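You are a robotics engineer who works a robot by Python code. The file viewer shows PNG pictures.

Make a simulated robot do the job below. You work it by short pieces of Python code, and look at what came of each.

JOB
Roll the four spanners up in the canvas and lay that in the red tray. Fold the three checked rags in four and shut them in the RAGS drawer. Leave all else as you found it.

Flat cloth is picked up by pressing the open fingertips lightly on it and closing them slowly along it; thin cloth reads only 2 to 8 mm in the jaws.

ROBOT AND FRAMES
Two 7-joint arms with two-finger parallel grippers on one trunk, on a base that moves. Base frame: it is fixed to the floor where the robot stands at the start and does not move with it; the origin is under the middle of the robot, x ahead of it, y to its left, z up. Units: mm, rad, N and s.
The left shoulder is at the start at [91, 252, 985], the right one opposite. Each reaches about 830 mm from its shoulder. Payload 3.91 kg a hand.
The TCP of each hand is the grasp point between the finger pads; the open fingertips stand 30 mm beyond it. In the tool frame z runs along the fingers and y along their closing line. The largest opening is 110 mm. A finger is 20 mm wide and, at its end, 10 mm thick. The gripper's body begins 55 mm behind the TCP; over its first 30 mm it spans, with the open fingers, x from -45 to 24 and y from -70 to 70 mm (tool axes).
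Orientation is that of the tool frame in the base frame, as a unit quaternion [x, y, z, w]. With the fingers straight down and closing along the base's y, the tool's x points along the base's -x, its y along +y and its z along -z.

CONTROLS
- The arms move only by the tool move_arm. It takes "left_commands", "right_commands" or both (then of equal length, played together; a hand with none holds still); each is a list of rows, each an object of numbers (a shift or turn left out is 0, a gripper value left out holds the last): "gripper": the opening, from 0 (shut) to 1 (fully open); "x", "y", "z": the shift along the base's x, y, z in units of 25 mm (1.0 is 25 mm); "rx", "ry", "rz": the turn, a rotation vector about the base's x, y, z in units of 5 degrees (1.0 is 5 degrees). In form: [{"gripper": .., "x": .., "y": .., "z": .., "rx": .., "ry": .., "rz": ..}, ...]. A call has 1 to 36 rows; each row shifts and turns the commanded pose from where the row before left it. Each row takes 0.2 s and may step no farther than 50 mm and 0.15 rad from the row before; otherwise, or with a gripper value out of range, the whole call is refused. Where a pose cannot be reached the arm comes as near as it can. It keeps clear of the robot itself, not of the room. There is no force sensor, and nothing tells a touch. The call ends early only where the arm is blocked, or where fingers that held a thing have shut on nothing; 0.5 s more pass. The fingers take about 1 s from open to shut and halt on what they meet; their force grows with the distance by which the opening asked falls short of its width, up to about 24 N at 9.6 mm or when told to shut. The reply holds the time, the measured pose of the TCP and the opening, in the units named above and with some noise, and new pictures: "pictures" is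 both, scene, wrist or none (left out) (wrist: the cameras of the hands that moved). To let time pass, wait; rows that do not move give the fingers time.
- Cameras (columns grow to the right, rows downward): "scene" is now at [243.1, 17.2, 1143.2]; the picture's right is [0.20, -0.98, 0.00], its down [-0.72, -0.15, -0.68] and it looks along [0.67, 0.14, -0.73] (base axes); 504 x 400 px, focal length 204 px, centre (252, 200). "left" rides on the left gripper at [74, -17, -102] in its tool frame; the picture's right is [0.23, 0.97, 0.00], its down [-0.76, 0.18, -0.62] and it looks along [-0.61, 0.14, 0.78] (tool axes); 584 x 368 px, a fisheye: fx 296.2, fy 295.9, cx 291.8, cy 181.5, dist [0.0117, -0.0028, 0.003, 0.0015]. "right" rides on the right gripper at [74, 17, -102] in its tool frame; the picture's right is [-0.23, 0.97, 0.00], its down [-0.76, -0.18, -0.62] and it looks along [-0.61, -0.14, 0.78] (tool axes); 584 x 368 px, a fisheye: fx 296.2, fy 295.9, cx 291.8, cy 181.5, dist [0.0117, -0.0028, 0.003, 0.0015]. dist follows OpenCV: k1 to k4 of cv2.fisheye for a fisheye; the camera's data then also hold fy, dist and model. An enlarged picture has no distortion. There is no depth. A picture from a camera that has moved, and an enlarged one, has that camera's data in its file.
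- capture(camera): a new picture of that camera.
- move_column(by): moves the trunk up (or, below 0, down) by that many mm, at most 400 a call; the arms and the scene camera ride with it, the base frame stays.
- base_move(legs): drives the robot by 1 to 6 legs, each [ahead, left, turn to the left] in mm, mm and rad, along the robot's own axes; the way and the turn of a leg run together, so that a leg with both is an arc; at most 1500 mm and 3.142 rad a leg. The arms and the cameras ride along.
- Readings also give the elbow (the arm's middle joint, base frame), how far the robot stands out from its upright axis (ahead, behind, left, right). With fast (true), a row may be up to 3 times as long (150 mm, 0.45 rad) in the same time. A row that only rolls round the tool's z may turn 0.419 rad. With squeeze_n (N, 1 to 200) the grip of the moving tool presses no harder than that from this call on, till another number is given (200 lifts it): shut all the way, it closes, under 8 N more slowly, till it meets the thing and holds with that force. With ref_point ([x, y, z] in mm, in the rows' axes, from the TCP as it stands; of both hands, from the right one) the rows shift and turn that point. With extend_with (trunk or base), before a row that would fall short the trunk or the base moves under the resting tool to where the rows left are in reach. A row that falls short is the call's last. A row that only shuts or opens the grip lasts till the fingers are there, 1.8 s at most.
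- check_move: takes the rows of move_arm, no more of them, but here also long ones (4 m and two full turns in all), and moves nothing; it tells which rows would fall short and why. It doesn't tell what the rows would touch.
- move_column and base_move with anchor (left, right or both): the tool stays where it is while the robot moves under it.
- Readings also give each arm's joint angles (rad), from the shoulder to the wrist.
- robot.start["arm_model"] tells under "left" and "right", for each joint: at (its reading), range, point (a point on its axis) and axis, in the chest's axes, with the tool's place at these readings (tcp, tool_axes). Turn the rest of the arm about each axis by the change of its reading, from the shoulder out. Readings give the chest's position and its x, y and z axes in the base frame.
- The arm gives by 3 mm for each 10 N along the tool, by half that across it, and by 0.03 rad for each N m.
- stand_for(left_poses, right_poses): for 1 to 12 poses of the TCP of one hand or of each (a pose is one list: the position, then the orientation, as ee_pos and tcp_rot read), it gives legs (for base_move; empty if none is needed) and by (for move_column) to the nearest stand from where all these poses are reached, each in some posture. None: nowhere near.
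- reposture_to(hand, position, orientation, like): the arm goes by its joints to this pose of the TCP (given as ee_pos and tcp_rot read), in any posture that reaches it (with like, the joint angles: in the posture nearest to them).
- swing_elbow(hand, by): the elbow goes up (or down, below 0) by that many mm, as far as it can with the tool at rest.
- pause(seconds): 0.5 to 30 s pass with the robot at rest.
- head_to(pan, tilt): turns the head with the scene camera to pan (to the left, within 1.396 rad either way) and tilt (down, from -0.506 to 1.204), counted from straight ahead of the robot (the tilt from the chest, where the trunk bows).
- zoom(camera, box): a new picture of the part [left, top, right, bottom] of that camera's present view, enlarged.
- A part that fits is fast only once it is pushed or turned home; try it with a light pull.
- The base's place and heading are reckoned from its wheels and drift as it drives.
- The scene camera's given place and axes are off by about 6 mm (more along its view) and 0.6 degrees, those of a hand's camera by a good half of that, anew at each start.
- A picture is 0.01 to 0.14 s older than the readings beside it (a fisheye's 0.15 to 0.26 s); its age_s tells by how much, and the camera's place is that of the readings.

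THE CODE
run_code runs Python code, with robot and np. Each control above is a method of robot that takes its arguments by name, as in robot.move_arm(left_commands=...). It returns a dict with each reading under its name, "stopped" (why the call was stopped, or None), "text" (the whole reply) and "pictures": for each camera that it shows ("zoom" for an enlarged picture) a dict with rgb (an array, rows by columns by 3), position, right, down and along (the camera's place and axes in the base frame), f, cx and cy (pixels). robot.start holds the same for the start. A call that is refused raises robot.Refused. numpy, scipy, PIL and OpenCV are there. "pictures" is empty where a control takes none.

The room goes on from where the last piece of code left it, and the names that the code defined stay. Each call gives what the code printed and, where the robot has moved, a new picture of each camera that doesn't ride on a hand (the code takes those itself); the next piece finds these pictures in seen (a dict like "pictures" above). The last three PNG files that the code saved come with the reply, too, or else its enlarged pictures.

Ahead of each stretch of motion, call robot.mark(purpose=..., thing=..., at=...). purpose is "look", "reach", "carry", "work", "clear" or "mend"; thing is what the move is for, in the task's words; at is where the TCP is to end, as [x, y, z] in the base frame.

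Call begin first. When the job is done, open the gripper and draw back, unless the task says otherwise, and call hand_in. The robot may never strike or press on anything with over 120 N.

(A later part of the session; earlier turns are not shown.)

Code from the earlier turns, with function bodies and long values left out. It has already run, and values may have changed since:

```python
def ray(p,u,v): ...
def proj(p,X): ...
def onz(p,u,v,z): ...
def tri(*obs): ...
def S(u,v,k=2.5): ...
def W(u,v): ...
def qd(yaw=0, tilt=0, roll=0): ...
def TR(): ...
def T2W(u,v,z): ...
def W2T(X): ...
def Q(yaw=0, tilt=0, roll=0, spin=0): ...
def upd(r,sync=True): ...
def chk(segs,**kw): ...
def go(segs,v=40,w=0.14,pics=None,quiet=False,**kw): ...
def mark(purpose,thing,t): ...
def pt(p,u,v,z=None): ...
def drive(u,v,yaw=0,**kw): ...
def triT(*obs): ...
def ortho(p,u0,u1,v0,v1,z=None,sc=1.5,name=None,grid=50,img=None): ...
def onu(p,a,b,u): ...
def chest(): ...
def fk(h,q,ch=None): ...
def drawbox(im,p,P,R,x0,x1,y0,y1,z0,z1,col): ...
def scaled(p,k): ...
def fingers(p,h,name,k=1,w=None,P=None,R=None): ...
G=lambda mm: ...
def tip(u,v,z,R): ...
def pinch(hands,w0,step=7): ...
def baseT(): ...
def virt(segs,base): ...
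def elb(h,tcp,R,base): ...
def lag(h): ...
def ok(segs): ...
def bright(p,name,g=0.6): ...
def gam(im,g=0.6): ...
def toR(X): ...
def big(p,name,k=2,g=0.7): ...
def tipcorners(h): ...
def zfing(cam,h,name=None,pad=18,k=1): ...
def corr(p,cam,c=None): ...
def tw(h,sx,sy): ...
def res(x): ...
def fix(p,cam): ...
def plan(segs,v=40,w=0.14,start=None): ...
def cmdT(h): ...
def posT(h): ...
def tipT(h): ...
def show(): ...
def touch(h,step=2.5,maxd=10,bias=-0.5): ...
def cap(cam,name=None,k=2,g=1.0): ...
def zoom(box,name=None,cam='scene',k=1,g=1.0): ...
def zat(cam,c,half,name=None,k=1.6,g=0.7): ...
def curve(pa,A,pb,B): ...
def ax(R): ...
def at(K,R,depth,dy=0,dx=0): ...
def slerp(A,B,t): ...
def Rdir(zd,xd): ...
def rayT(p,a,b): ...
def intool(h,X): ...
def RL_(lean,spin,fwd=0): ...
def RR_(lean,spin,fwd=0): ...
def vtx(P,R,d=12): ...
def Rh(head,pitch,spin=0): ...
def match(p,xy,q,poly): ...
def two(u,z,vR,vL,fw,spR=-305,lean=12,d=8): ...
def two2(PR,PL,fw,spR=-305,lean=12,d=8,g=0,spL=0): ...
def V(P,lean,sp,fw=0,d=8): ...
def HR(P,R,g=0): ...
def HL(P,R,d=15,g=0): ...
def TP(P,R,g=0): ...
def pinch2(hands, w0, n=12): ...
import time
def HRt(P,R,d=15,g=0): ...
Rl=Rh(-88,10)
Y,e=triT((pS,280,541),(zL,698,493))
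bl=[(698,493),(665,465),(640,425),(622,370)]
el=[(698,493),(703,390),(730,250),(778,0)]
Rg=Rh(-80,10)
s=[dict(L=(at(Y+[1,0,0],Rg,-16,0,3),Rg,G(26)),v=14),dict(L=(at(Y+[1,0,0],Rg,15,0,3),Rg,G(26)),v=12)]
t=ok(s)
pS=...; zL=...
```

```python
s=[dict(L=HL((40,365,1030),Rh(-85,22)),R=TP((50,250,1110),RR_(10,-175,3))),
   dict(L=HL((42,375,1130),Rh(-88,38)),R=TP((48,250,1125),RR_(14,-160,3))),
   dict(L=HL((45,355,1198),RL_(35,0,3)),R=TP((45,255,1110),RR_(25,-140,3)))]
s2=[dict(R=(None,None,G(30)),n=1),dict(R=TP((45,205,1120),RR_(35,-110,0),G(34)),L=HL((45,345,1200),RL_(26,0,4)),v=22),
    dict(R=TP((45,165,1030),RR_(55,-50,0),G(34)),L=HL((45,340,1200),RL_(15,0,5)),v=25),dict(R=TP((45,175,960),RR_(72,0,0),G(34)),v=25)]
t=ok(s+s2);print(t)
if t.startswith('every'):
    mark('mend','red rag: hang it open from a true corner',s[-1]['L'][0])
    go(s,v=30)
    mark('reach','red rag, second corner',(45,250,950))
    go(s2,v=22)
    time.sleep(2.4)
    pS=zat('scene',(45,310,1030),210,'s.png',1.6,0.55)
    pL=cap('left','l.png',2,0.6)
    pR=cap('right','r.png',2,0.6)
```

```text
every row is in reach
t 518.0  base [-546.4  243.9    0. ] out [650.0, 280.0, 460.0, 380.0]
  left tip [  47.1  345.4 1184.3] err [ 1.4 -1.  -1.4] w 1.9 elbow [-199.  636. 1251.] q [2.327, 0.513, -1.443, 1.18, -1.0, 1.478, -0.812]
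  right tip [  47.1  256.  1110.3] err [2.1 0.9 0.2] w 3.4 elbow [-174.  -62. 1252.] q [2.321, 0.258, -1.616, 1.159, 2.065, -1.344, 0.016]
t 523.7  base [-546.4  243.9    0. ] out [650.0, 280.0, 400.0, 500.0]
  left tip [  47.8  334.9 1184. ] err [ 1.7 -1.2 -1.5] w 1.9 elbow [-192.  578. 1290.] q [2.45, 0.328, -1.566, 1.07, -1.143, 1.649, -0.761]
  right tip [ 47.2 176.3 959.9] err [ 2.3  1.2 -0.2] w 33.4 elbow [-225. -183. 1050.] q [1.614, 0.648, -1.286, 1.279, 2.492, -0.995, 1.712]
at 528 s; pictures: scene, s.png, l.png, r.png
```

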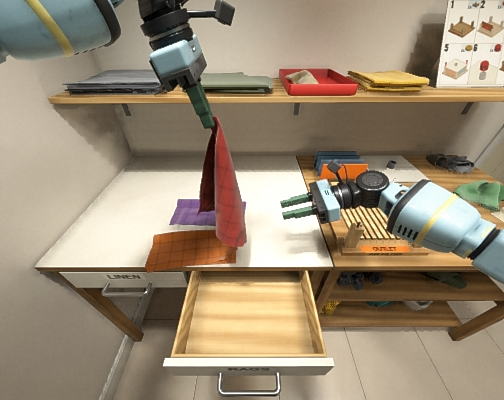

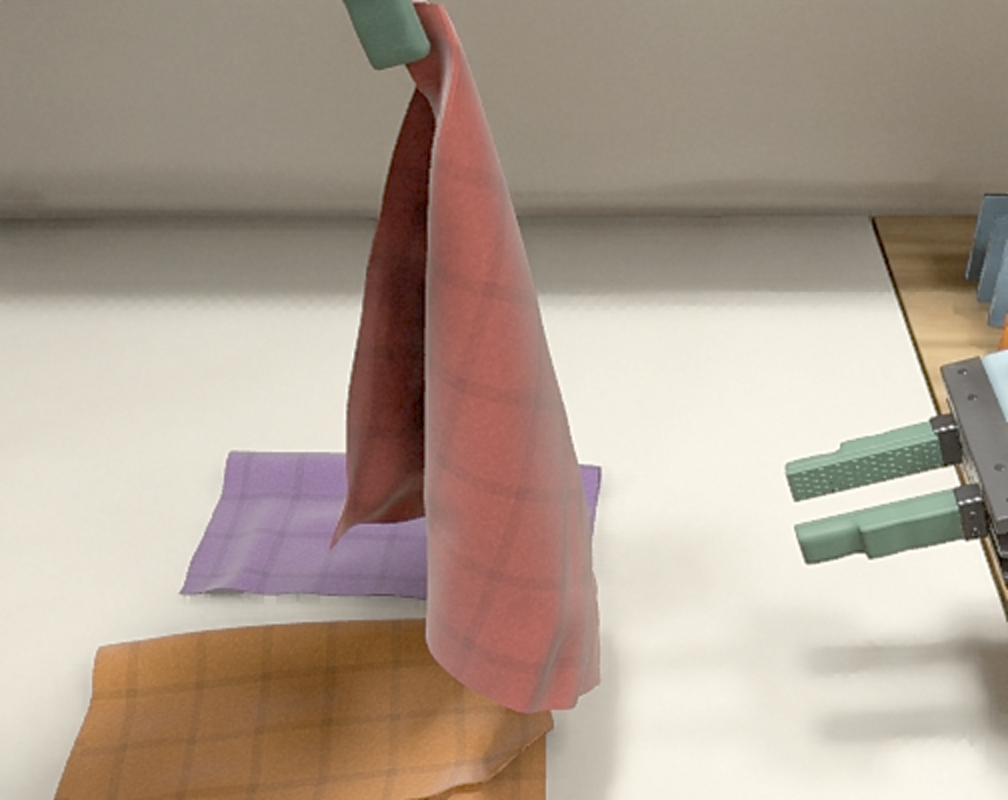

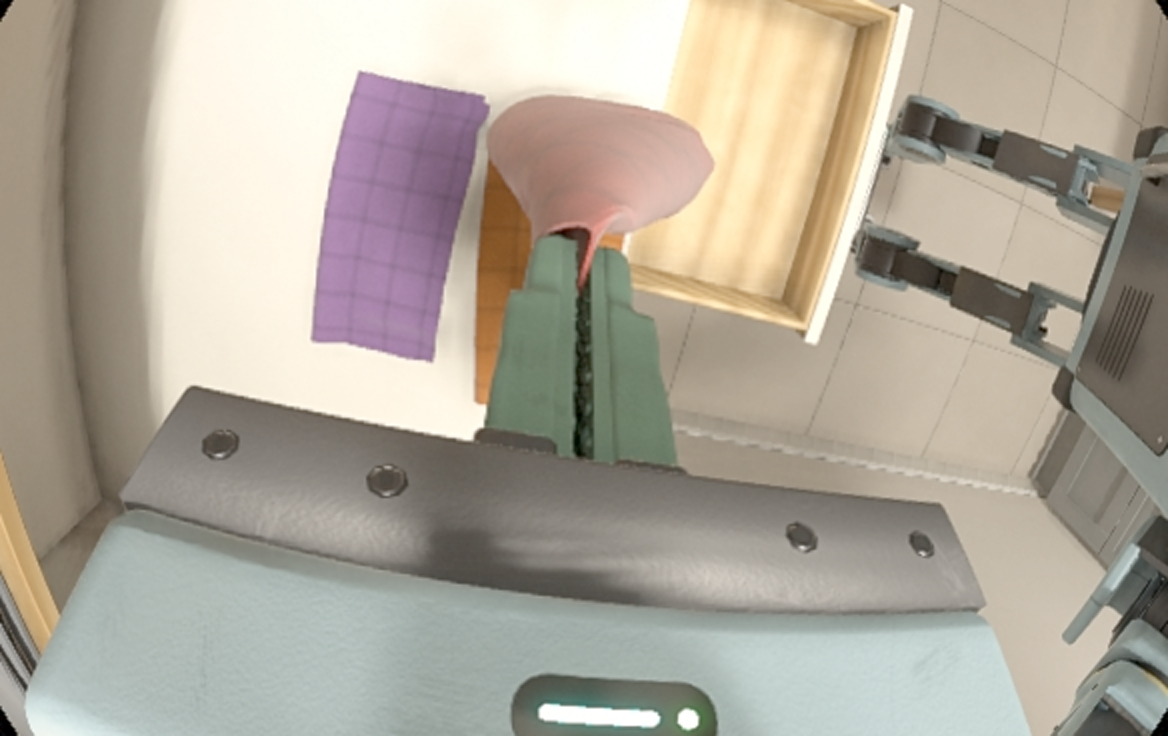

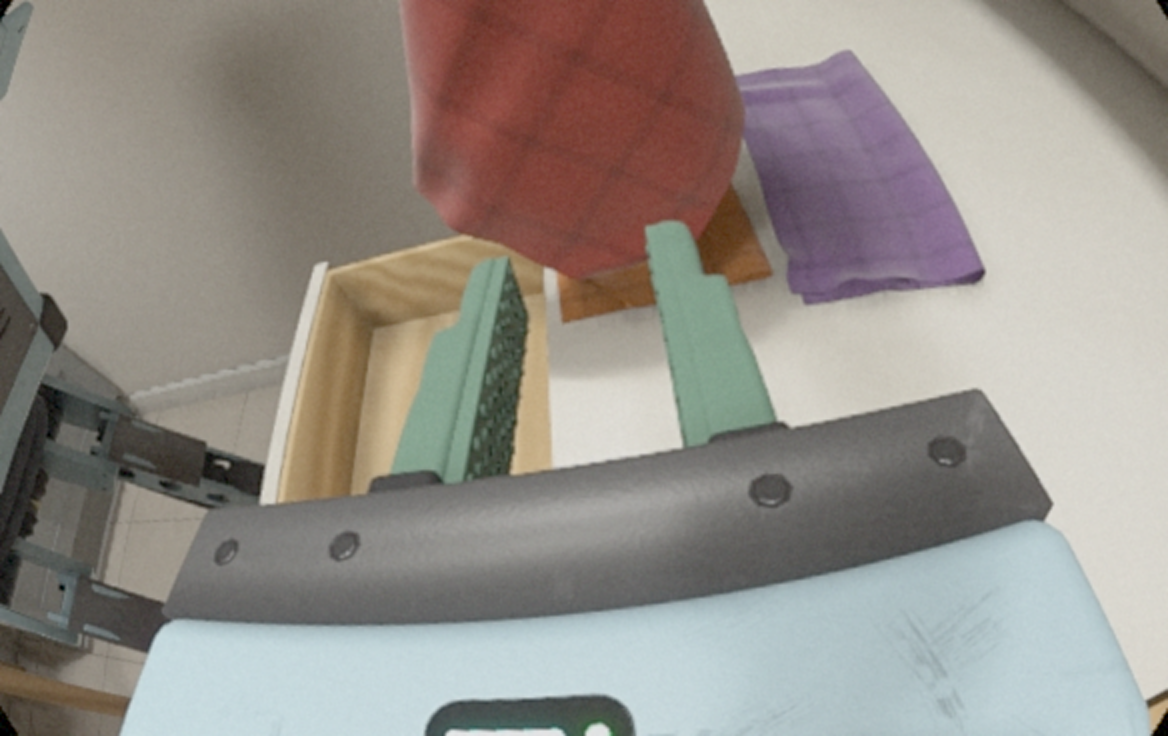

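```python
show()
p=cap('scene','s0',2,1)
import inspect
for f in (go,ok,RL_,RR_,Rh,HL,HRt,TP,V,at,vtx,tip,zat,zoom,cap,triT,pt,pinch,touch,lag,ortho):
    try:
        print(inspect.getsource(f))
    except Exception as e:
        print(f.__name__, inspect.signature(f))
```

```text
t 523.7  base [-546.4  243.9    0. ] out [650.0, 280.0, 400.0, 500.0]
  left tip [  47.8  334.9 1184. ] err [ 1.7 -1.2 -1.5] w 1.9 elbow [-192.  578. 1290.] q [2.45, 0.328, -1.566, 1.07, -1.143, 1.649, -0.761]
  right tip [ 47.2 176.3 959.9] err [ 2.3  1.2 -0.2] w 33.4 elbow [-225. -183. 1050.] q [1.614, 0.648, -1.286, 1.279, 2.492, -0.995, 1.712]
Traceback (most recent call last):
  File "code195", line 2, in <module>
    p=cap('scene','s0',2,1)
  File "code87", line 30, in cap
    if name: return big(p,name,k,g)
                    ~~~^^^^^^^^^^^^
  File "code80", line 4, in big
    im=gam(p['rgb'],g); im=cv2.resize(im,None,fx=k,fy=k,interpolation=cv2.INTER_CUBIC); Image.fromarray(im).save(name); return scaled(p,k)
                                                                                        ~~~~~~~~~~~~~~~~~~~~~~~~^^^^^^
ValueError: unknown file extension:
at 528 s; pictures: none, as the robot has not moved
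```

```python
p=cap('scene','s0.png',2,1)
```

```text
at 528 s; pictures: s0.png
```

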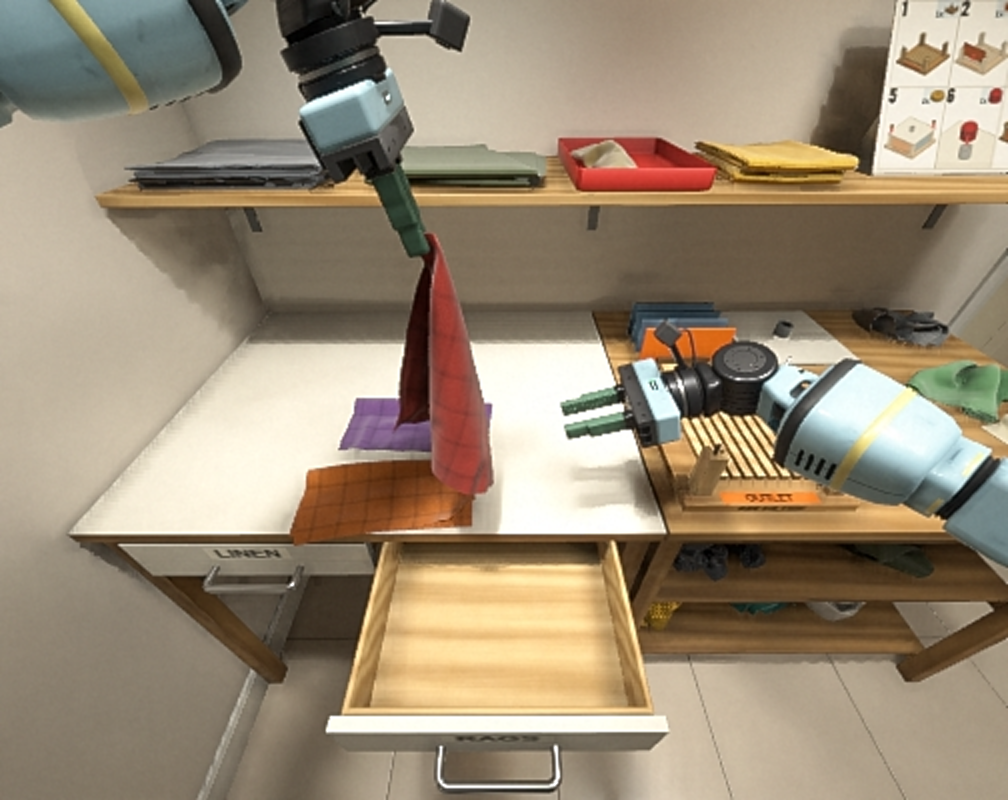

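```python
a=zoom([160,90,290,260],'a.png','scene',1.6,0.7)
b=cap('right','b.png',1.7,0.7)
c=cap('left','c.png',1.7,0.7)
print(ax(RL_(15,0,5)))
```

```text
[[-2.25575661e-02 -9.65925826e-01  2.57834160e-01]
 [-9.96194698e-01  3.82440418e-17 -8.71557427e-02]
 [ 8.41859828e-02 -2.58819045e-01 -9.62250187e-01]]
at 528 s; pictures: a.png, b.png, c.png
```

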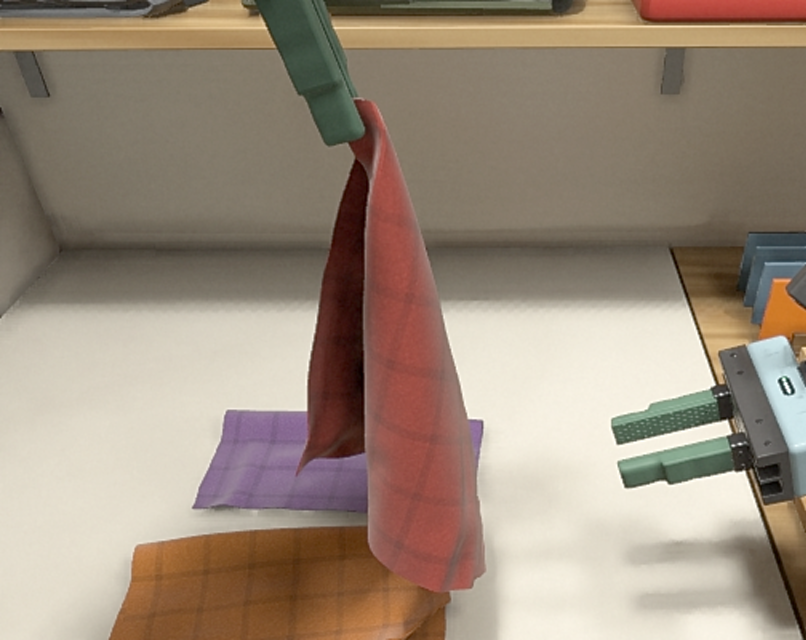

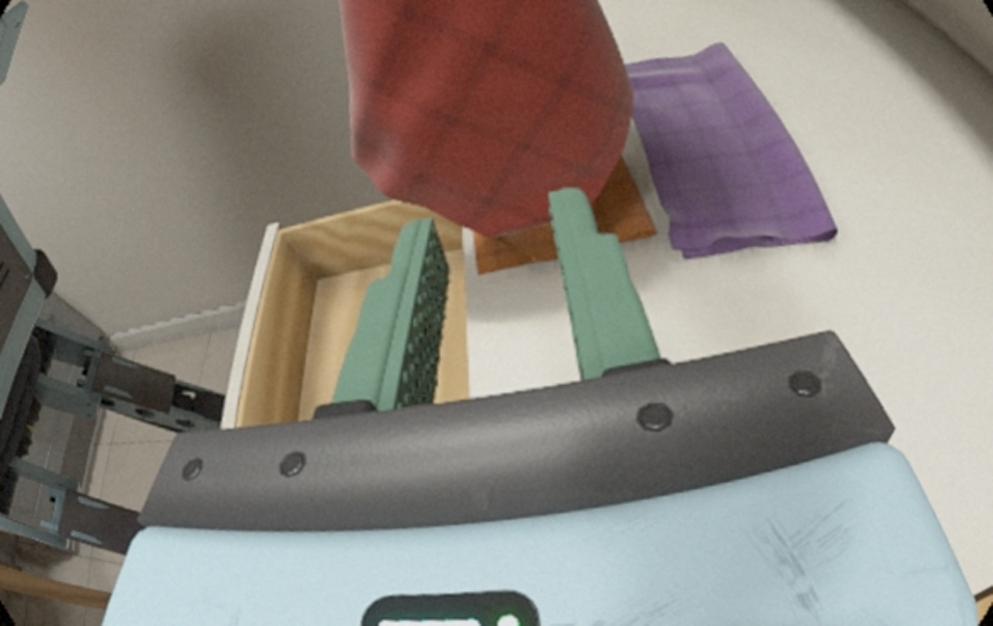

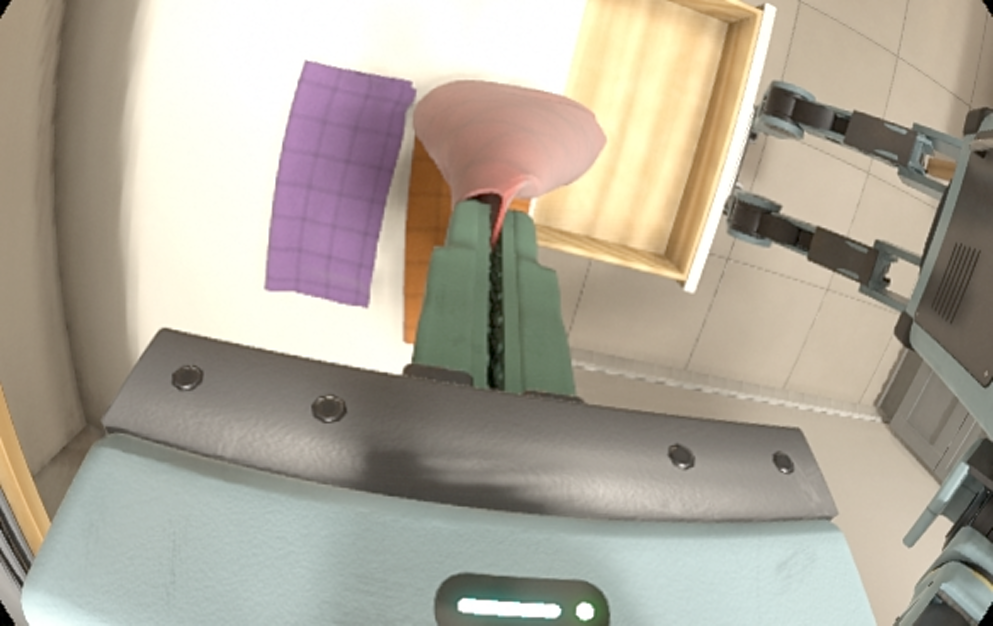

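```python
P=(45,340,1200)
segs=[dict(L=HL(P,RL_(15,s,5))) for s in (-55,-110,-160)]
t=ok(segs); print(t[:200])
if t.startswith('every'):
    mark('work','red rag: turn its free corner to the right hand',vtx(P,RL_(15,-160,5),15))
    go(segs,v=40,w=0.16)
    robot.pause(seconds=1.0)
    a=zoom([160,90,290,260],'a.png','scene',1.6,0.7)
    b=cap('right','b.png',1.7,0.7)
```

```text
every row is in reach
t 531.6  base [-546.4  243.9    0. ] out [650.0, 280.0, 400.0, 500.0]
  left tip [  47.8  334.6 1183.7] err [ 1.4 -1.3 -1.9] w 1.9 elbow [-215.  573. 1334.] q [2.63, 0.307, -1.934, 1.087, -0.841, 1.475, 1.937]
  right tip [ 47.3 176.2 960. ] err [ 2.4  1.1 -0.1] w 33.4 elbow [-225. -183. 1051.] q [1.613, 0.646, -1.286, 1.278, 2.492, -0.995, 1.71]
at 533 s; pictures: scene, a.png, b.png
```

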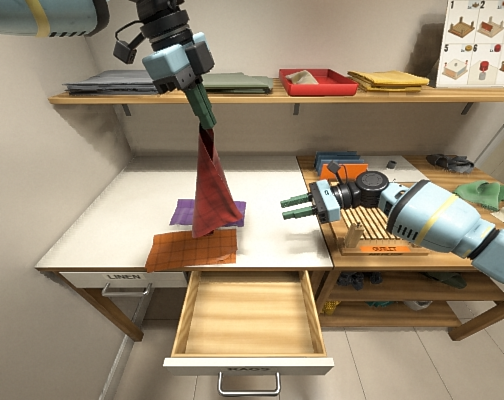

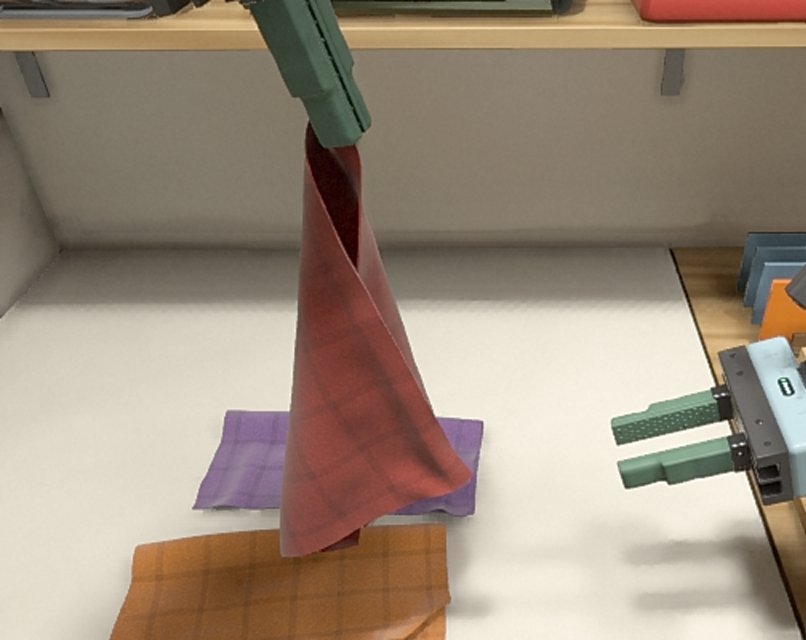

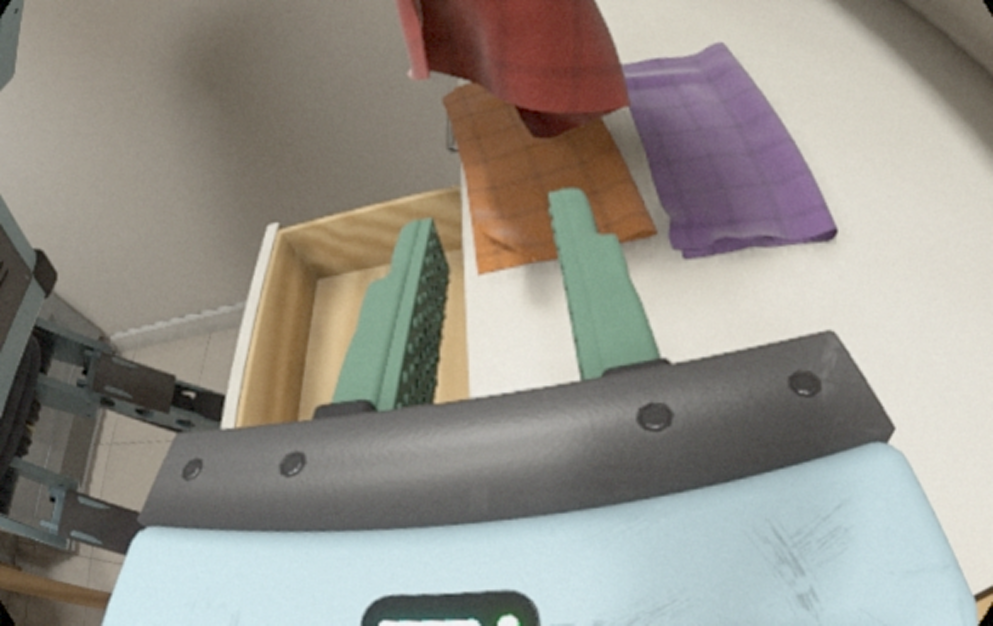

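```python
a=zoom([205,180,265,235],'a.png','scene',1.6,0.7)
b=zoom([200,0,320,90],'b.png','right',1.6,0.7)
print(a['rgb'].shape,b['rgb'].shape)
```

```text
(400, 504, 3) (584, 584, 3)
at 533 s; pictures: a.png, b.png
```

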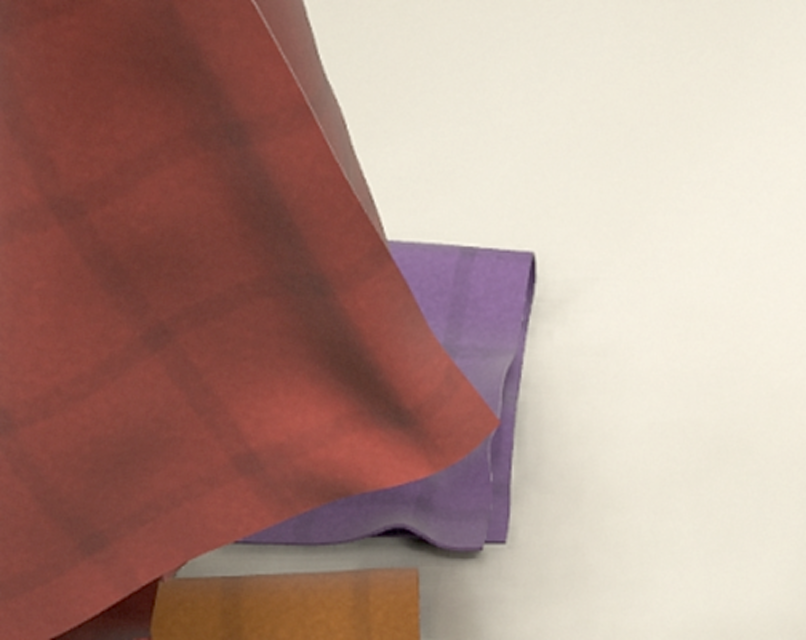

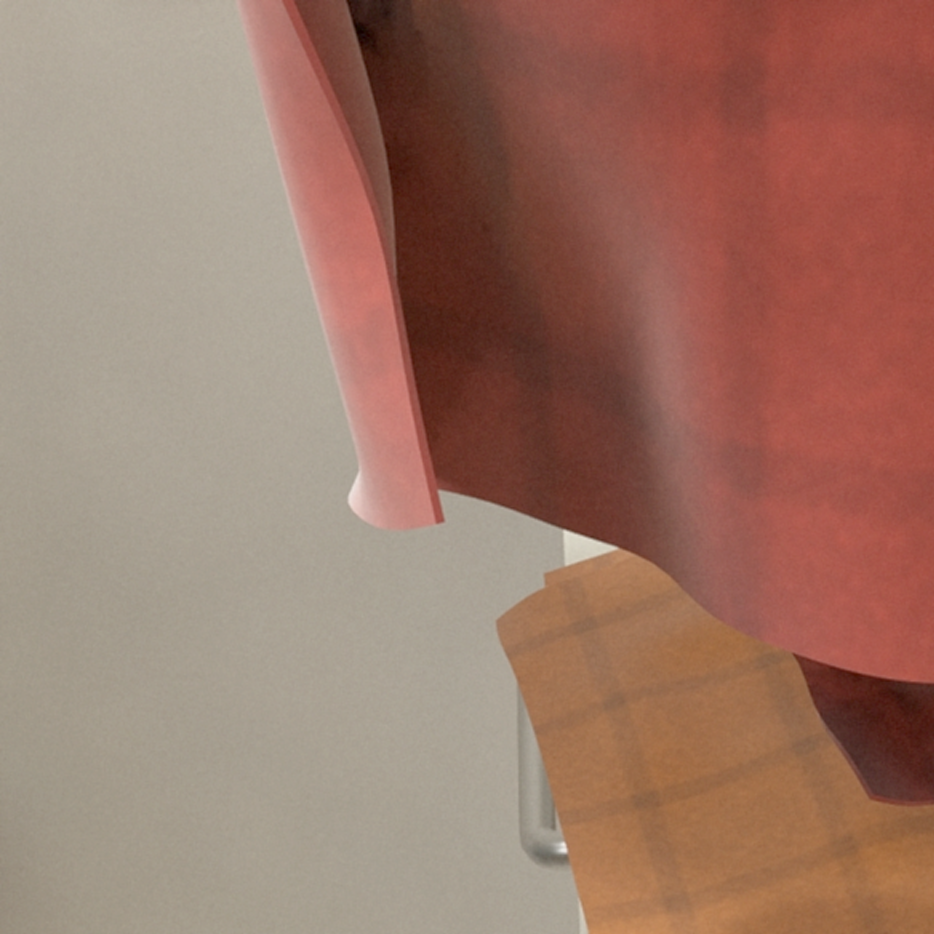

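```python
K,e=triT((a,499,422),(b,441,521)); print(K,e)
# edge up, bottom edge
for xy in [(445,352),(388,243),(320,125)]:
    print('up',match(a,xy,b,[(441,521),(398,285),(368,195),(290,0)]))
for xy in [(470,455),(435,476),(380,488)]:
    print('bot',match(a,xy,b,[(441,521),(400,529),(365,522),(348,502),(360,470)]))
```

```text
[ 23.8 276.9 962.7] [0.1, 0.1]
up (np.float64(0.0), array([ 25.4, 287.8, 982.3]), array([394., 272.]))
up (np.float64(4.5), array([  25.6,  297. , 1007.2]), array([290.,   0.]))
up (np.float64(18.3), array([  32. ,  306. , 1016.6]), array([290.,   0.]))
bot (np.float64(0.0), array([ 16.3, 283.1, 960.2]), array([384., 526.]))
bot (np.float64(0.0), array([ 13.4, 290.6, 956.8]), array([372., 523.]))
bot (np.float64(0.0), array([ 17.9, 303.4, 948.3]), array([437., 522.]))
at 533 s; pictures: none, as the robot has not moved
```

```python
R=RR_(72,0,0); Kc=np.array([20.,277,963])
segs=[dict(R=(at(Kc,R,-22,dx=2),R,G(34)))]
t=ok(segs+[dict(R=(at(Kc,R,15,dx=2),R,G(34)))]); print(t[:200])
if t.startswith('every'):
    mark('reach','red rag: free corner',at(Kc,R,15,dx=2))
    go(segs,v=30)
    a=zoom([205,180,265,235],'a.png','scene',1.6,0.7)
    b=zoom([220,30,360,170],'b.png','right',1.6,0.7)
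```

```text
every row is in reach
t 534.2  base [-546.4  243.9    0. ] out [650.0, 280.0, 400.0, 480.0]
  left tip [  47.6  334.8 1183.9] err [ 1.3 -1.1 -1.7] w 1.9 elbow [-215.  573. 1334.] q [2.63, 0.307, -1.932, 1.087, -0.843, 1.475, 1.934]
  right tip [ 21.6 257.7 971.5] err [ 1.7  1.  -0.2] w 33.4 elbow [-210. -161. 1054.] q [1.649, 0.569, -1.354, 1.426, 2.417, -0.789, 1.855]
at 534 s; pictures: scene, a.png, b.png
```

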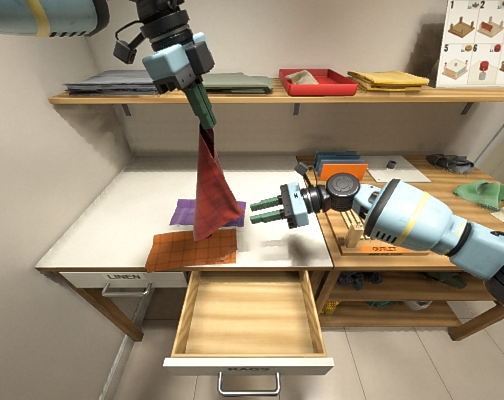

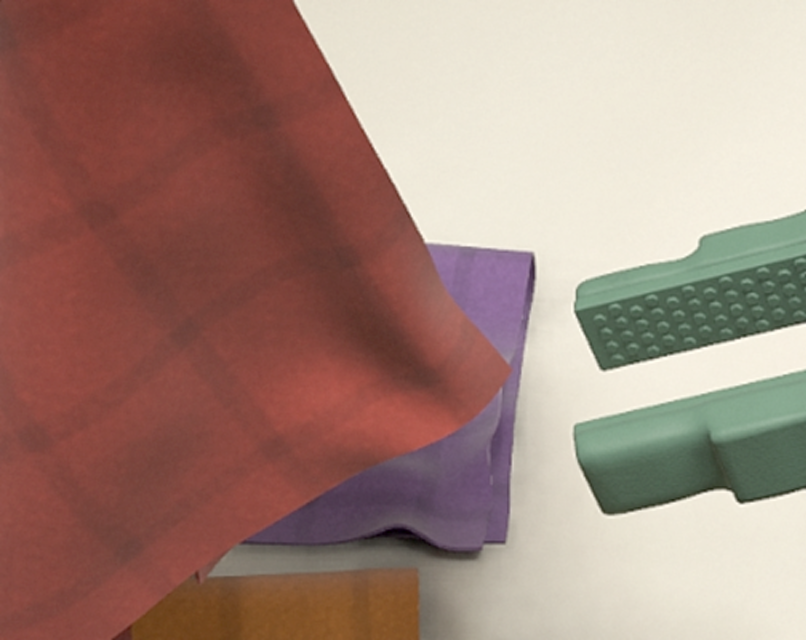

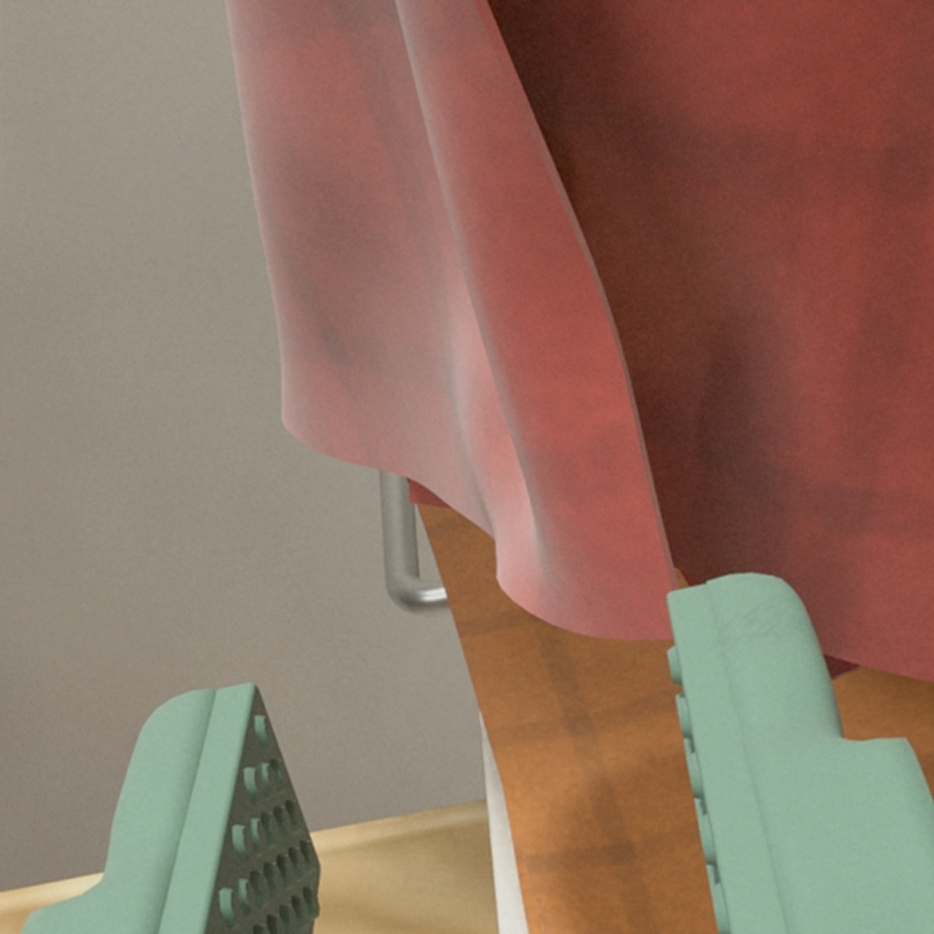

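```python
time.sleep(2.0)
a=zoom([205,180,265,235],'a.png','scene',1.6,0.7)
b=zoom([220,30,360,170],'b.png','right',1.6,0.7)
```

```text
at 534 s; pictures: a.png, b.png
```

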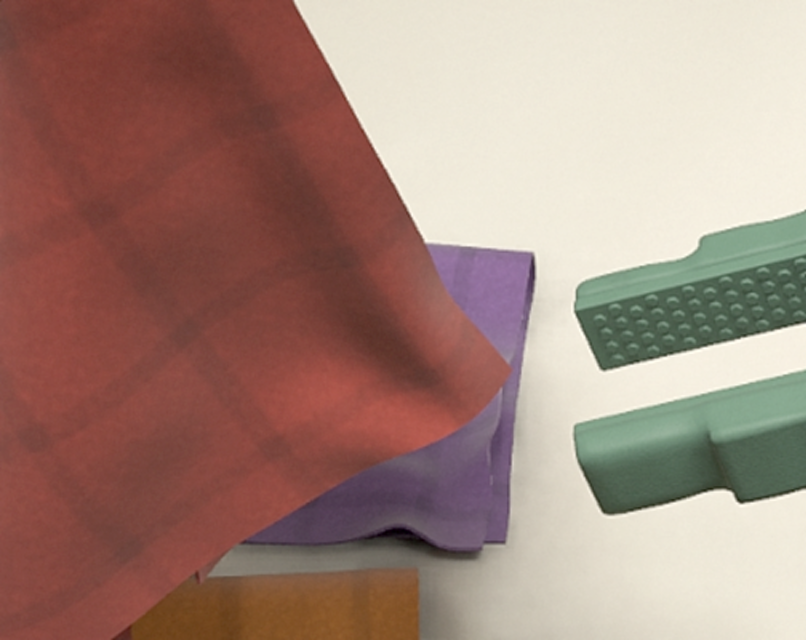

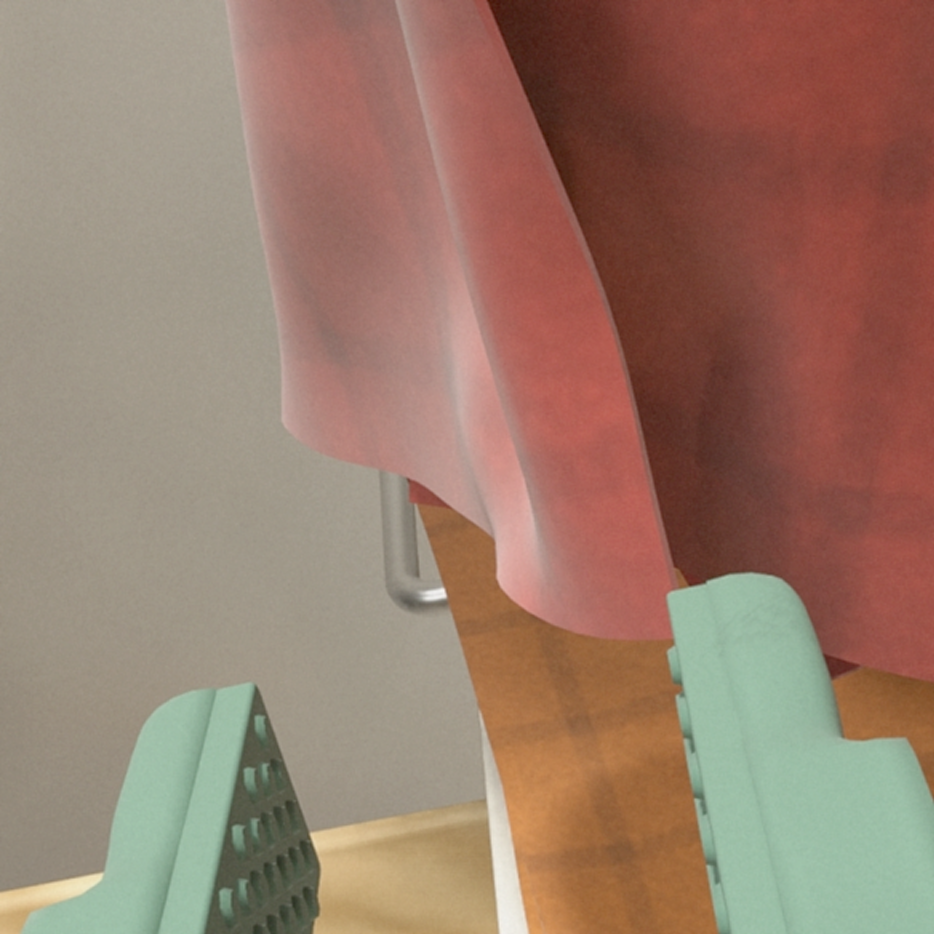

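```python
print(triT((a,511,370),(b,686,637)))
robot.pause(seconds=1.2)
a=zoom([205,180,265,235],'a.png','scene',1.6,0.7)
b=zoom([220,30,360,170],'b.png','right',1.6,0.7)
```

```text
(array([ 40.1, 274.5, 962.8]), [0.2, 0.2])
at 535 s; pictures: scene, a.png, b.png
```

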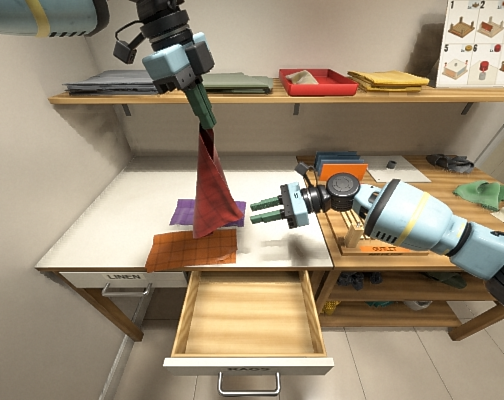

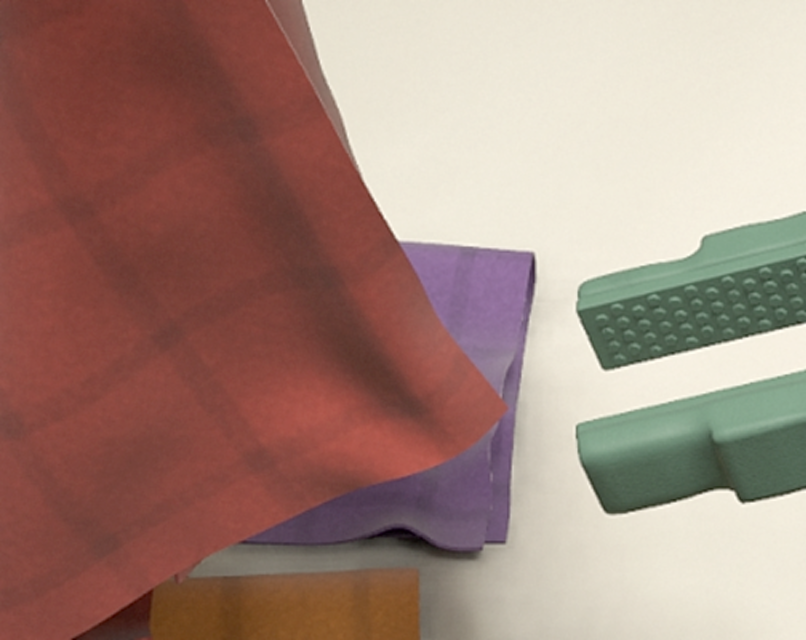

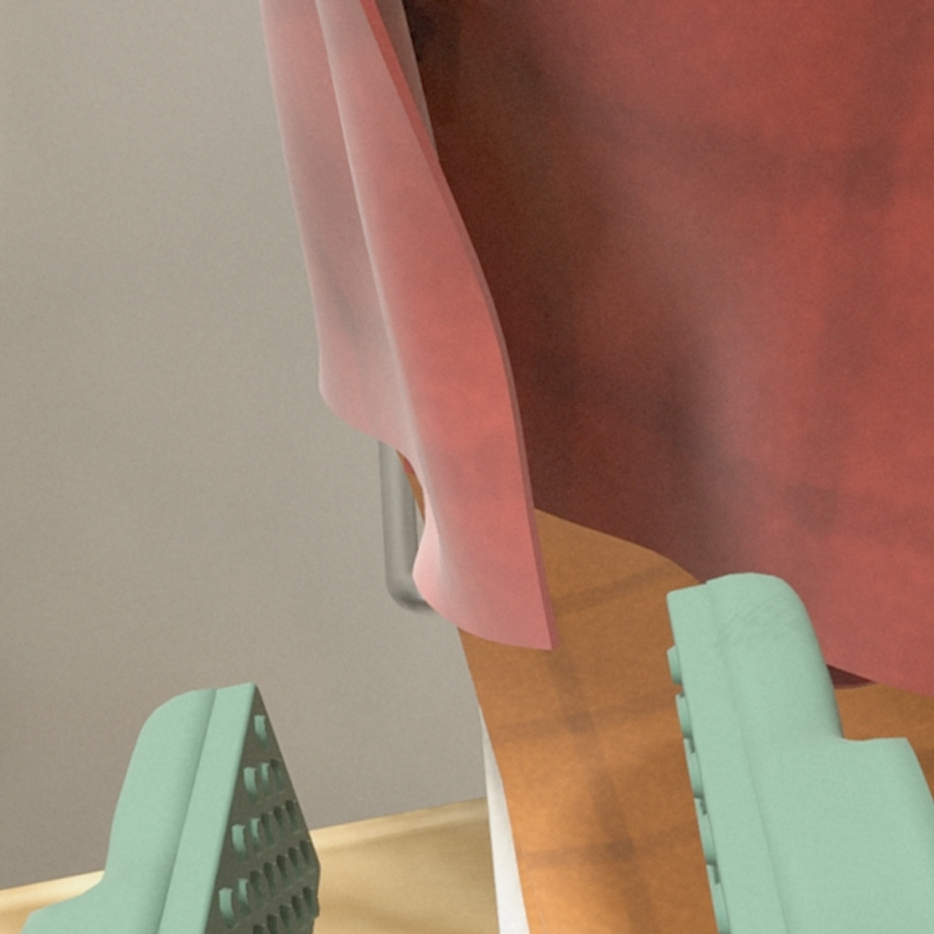

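```python
print(triT((a,507,408),(b,553,649)))
R=RR_(72,0,0); Kc=np.array([27.,275,963])
segs=[dict(R=(at(Kc,R,-12,dx=2),R,G(48)),n=2),dict(R=(at(Kc,R,15,dx=2),R,G(48)),n=3)]
go(segs,v=30,quiet=True)
a=zoom([205,180,265,235],'a.png','scene',1.6,0.7)
b=zoom([220,30,360,170],'b.png','right',1.6,0.7)
```

```text
(array([ 27.8, 275.3, 963.3]), [0.0, 0.0])
at 537 s; pictures: scene, a.png, b.png
```

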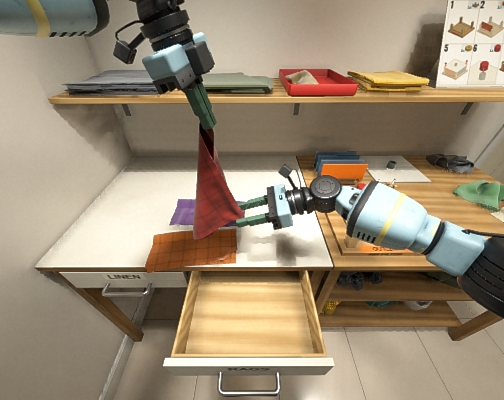

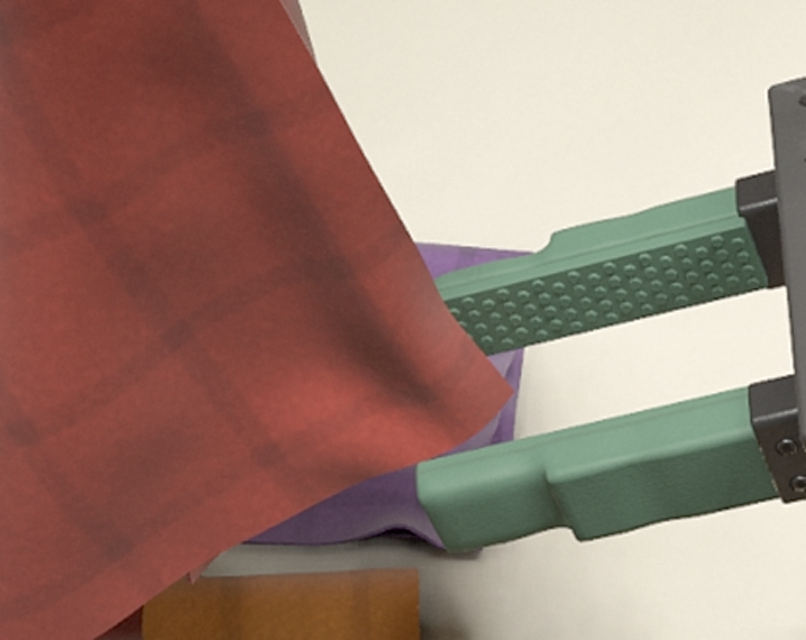

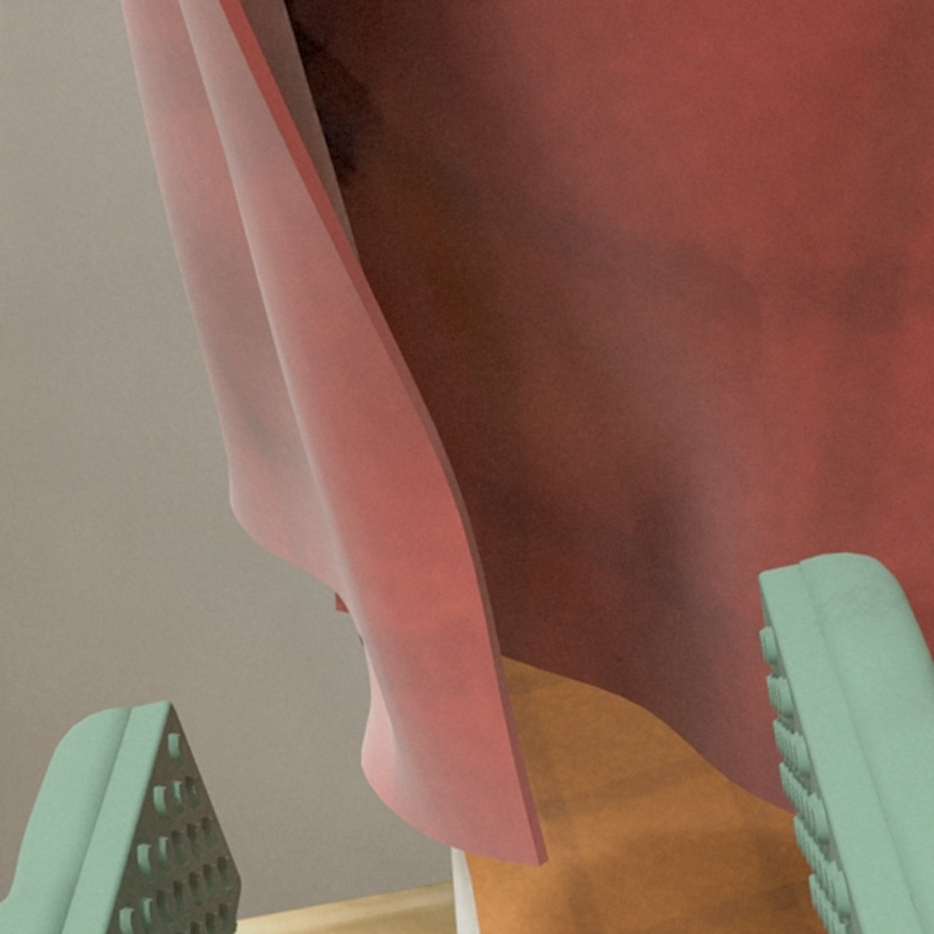

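```python
K,e=triT((a,514,391),(b,543,863)); print(K,e,intool('right',K))
go([dict(R=(None,None,0))])
a=zoom([205,180,265,235],'a.png','scene',1.6,0.7)
b=zoom([220,30,360,170],'b.png','right',1.6,0.7)
```

```text
[ 33.  274.  963.7] [0.4, 0.4] [ -1.8   3.9 -16.9]
t 538.0  base [-546.4  243.9    0. ] out [650.0, 280.0, 400.0, 450.0]
  left tip [  47.7  334.7 1183.9] err [ 1.3 -1.2 -1.7] w 1.9 elbow [-215.  573. 1333.] q [2.63, 0.307, -1.932, 1.087, -0.843, 1.475, 1.934]
  right tip [ 29.  290.8 960.1] err [ 2.1  0.9 -0.1] w 1.9 elbow [-199. -132. 1046.] q [1.639, 0.473, -1.36, 1.349, 2.395, -0.768, 1.854]
at 538 s; pictures: scene, a.png, b.png
```

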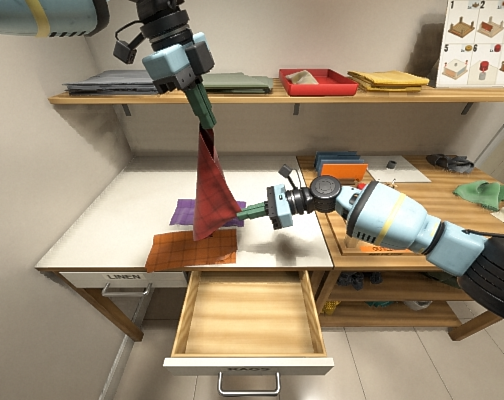

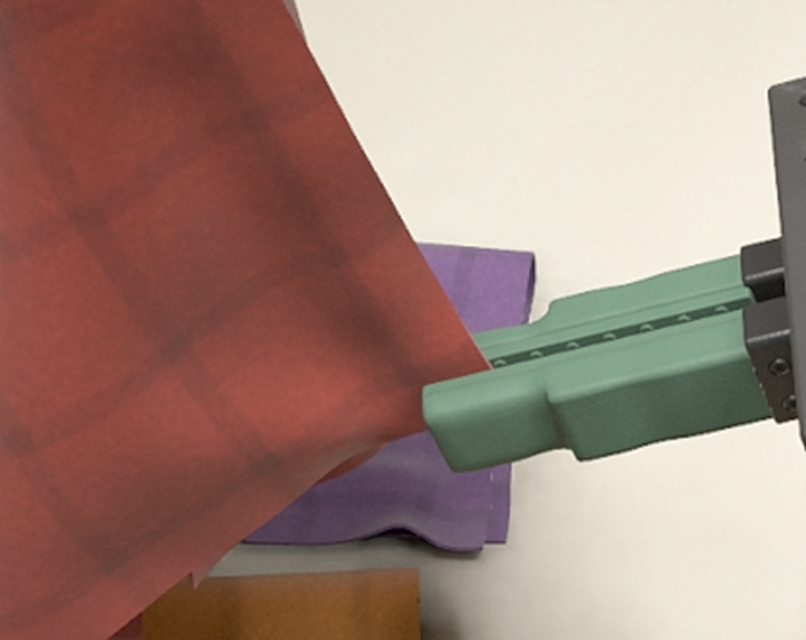

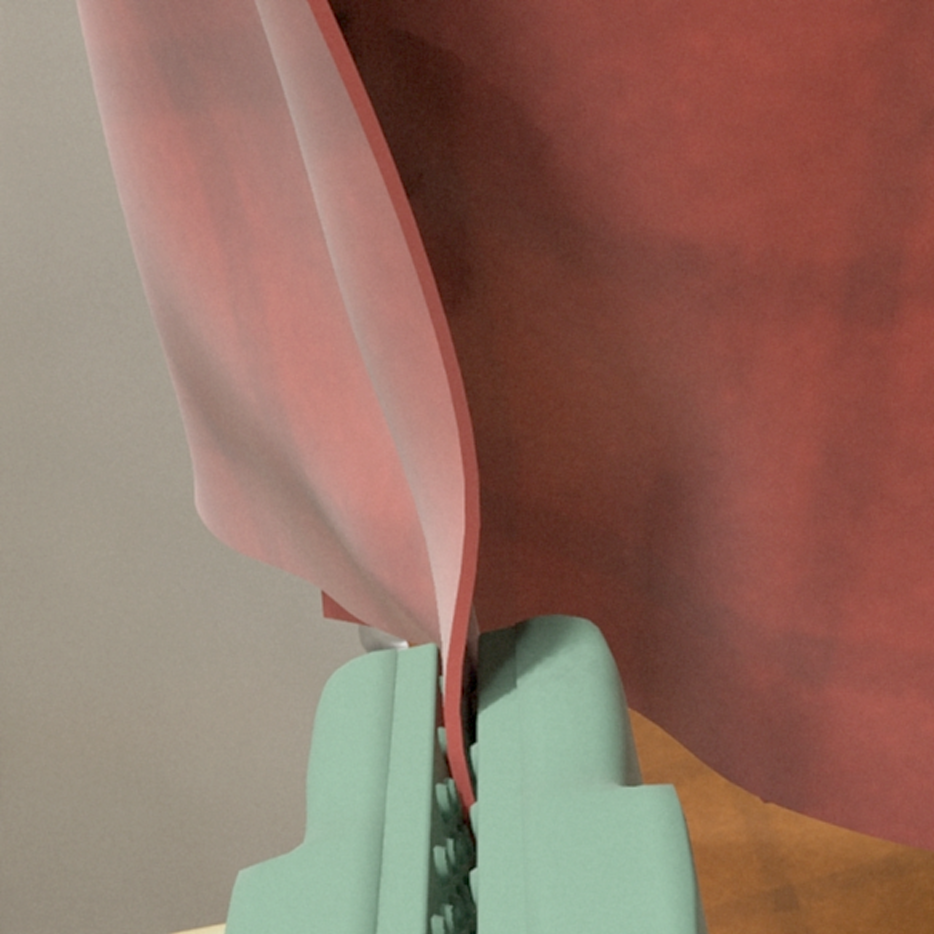

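```python
L0=np.array([45,340,1200.]); R0=np.array([27,275,963.])
L1=np.array([-22,285,1100.]); 
d0=(R0-L0); r0=np.linalg.norm(d0); a0=np.degrees(np.arctan2(-d0[1],-d0[2]))  # angle from straight down towards right
segs=[]
for s in (0.2,0.4,0.6,0.8,1.0):
    L=L0+(L1-L0)*s
    ang=np.radians(a0+(90-a0)*s); r=r0+(-8)*np.sin(np.pi*min(s,1))+(250-r0)*s
    Rv=L+np.array([d0[0]*(1-s),-r*np.sin(ang),-r*np.cos(ang)])
    lean=72+(15-72)*s
    segs.append(dict(L=HL(L,RL_(15,-160*(1-s),5+5*s)),R=HRt(Rv,RR_(lean,0,10*s),17)))
    print(L.round(),Rv.round(),round(np.linalg.norm(L-Rv)),lean)
t=ok(segs); print(t[:400])
```

```text
[  32.  329. 1180.] [ 17. 207. 971.] 243 60.6
[  18.  318. 1160.] [  7. 148. 991.] 240 49.2
[   5.  307. 1140.] [  -2.   98. 1020.] 241 37.800000000000004
[  -9.  296. 1120.] [ -12.   60. 1057.] 245 26.4
[ -22.  285. 1100.] [ -22.   35. 1100.] 250 15.0
every row is in reach
at 538 s; pictures: scene
```

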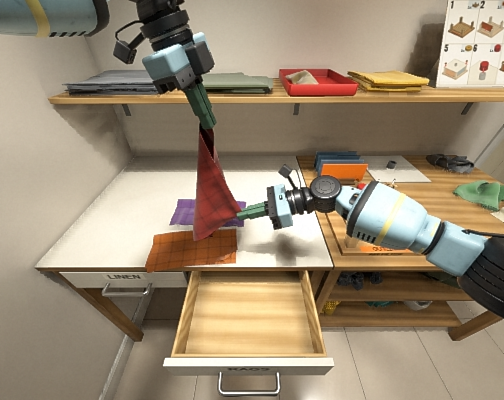

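```python
segs=[]
for s in (0.2,0.4,0.6,0.8,1.0):
    L=L0+(L1-L0)*s; L[2]=1200-100*s*s
    ang=np.radians(a0+(90-a0)*s); r=r0+(-8)*np.sin(np.pi*min(s,1))+(250-r0)*s
    Rv=L+np.array([d0[0]*(1-s),-r*np.sin(ang),-r*np.cos(ang)])
    lean=72+(15-72)*s
    segs.append(dict(L=HL(L,RL_(15,-160*(1-s),5+5*s)),R=HRt(Rv,RR_(lean,0,10*s),17)))
t=ok(segs); print(t[:400])
if t.startswith('every'):
    mark('work','red rag: spread it between the hands',vtx((-22,35,1100),RR_(15,0,10),17))
    go(segs,v=32,w=0.15)
    a=zoom([170,100,370,290],'a.png','scene',1.8,0.8)
```

```text
every row is in reach
t 542.7  base [-546.4  243.9    0. ] out [570.0, 280.0, 430.0, 560.0]
  left tip [ -17.9  281.2 1084.3] err [ 1.6  0.1 -1.5] w 1.9 elbow [-192.  613. 1264.] q [2.377, 0.438, -1.642, 1.634, -1.299, 1.33, -0.386]
  right tip [ -17.6   40.8 1084. ] err [1.6 1.3 0.1] w 1.9 elbow [-268. -239. 1241.] q [2.402, 0.864, -1.684, 1.765, 1.887, -1.393, 2.45]
at 543 s; pictures: scene, a.png
```

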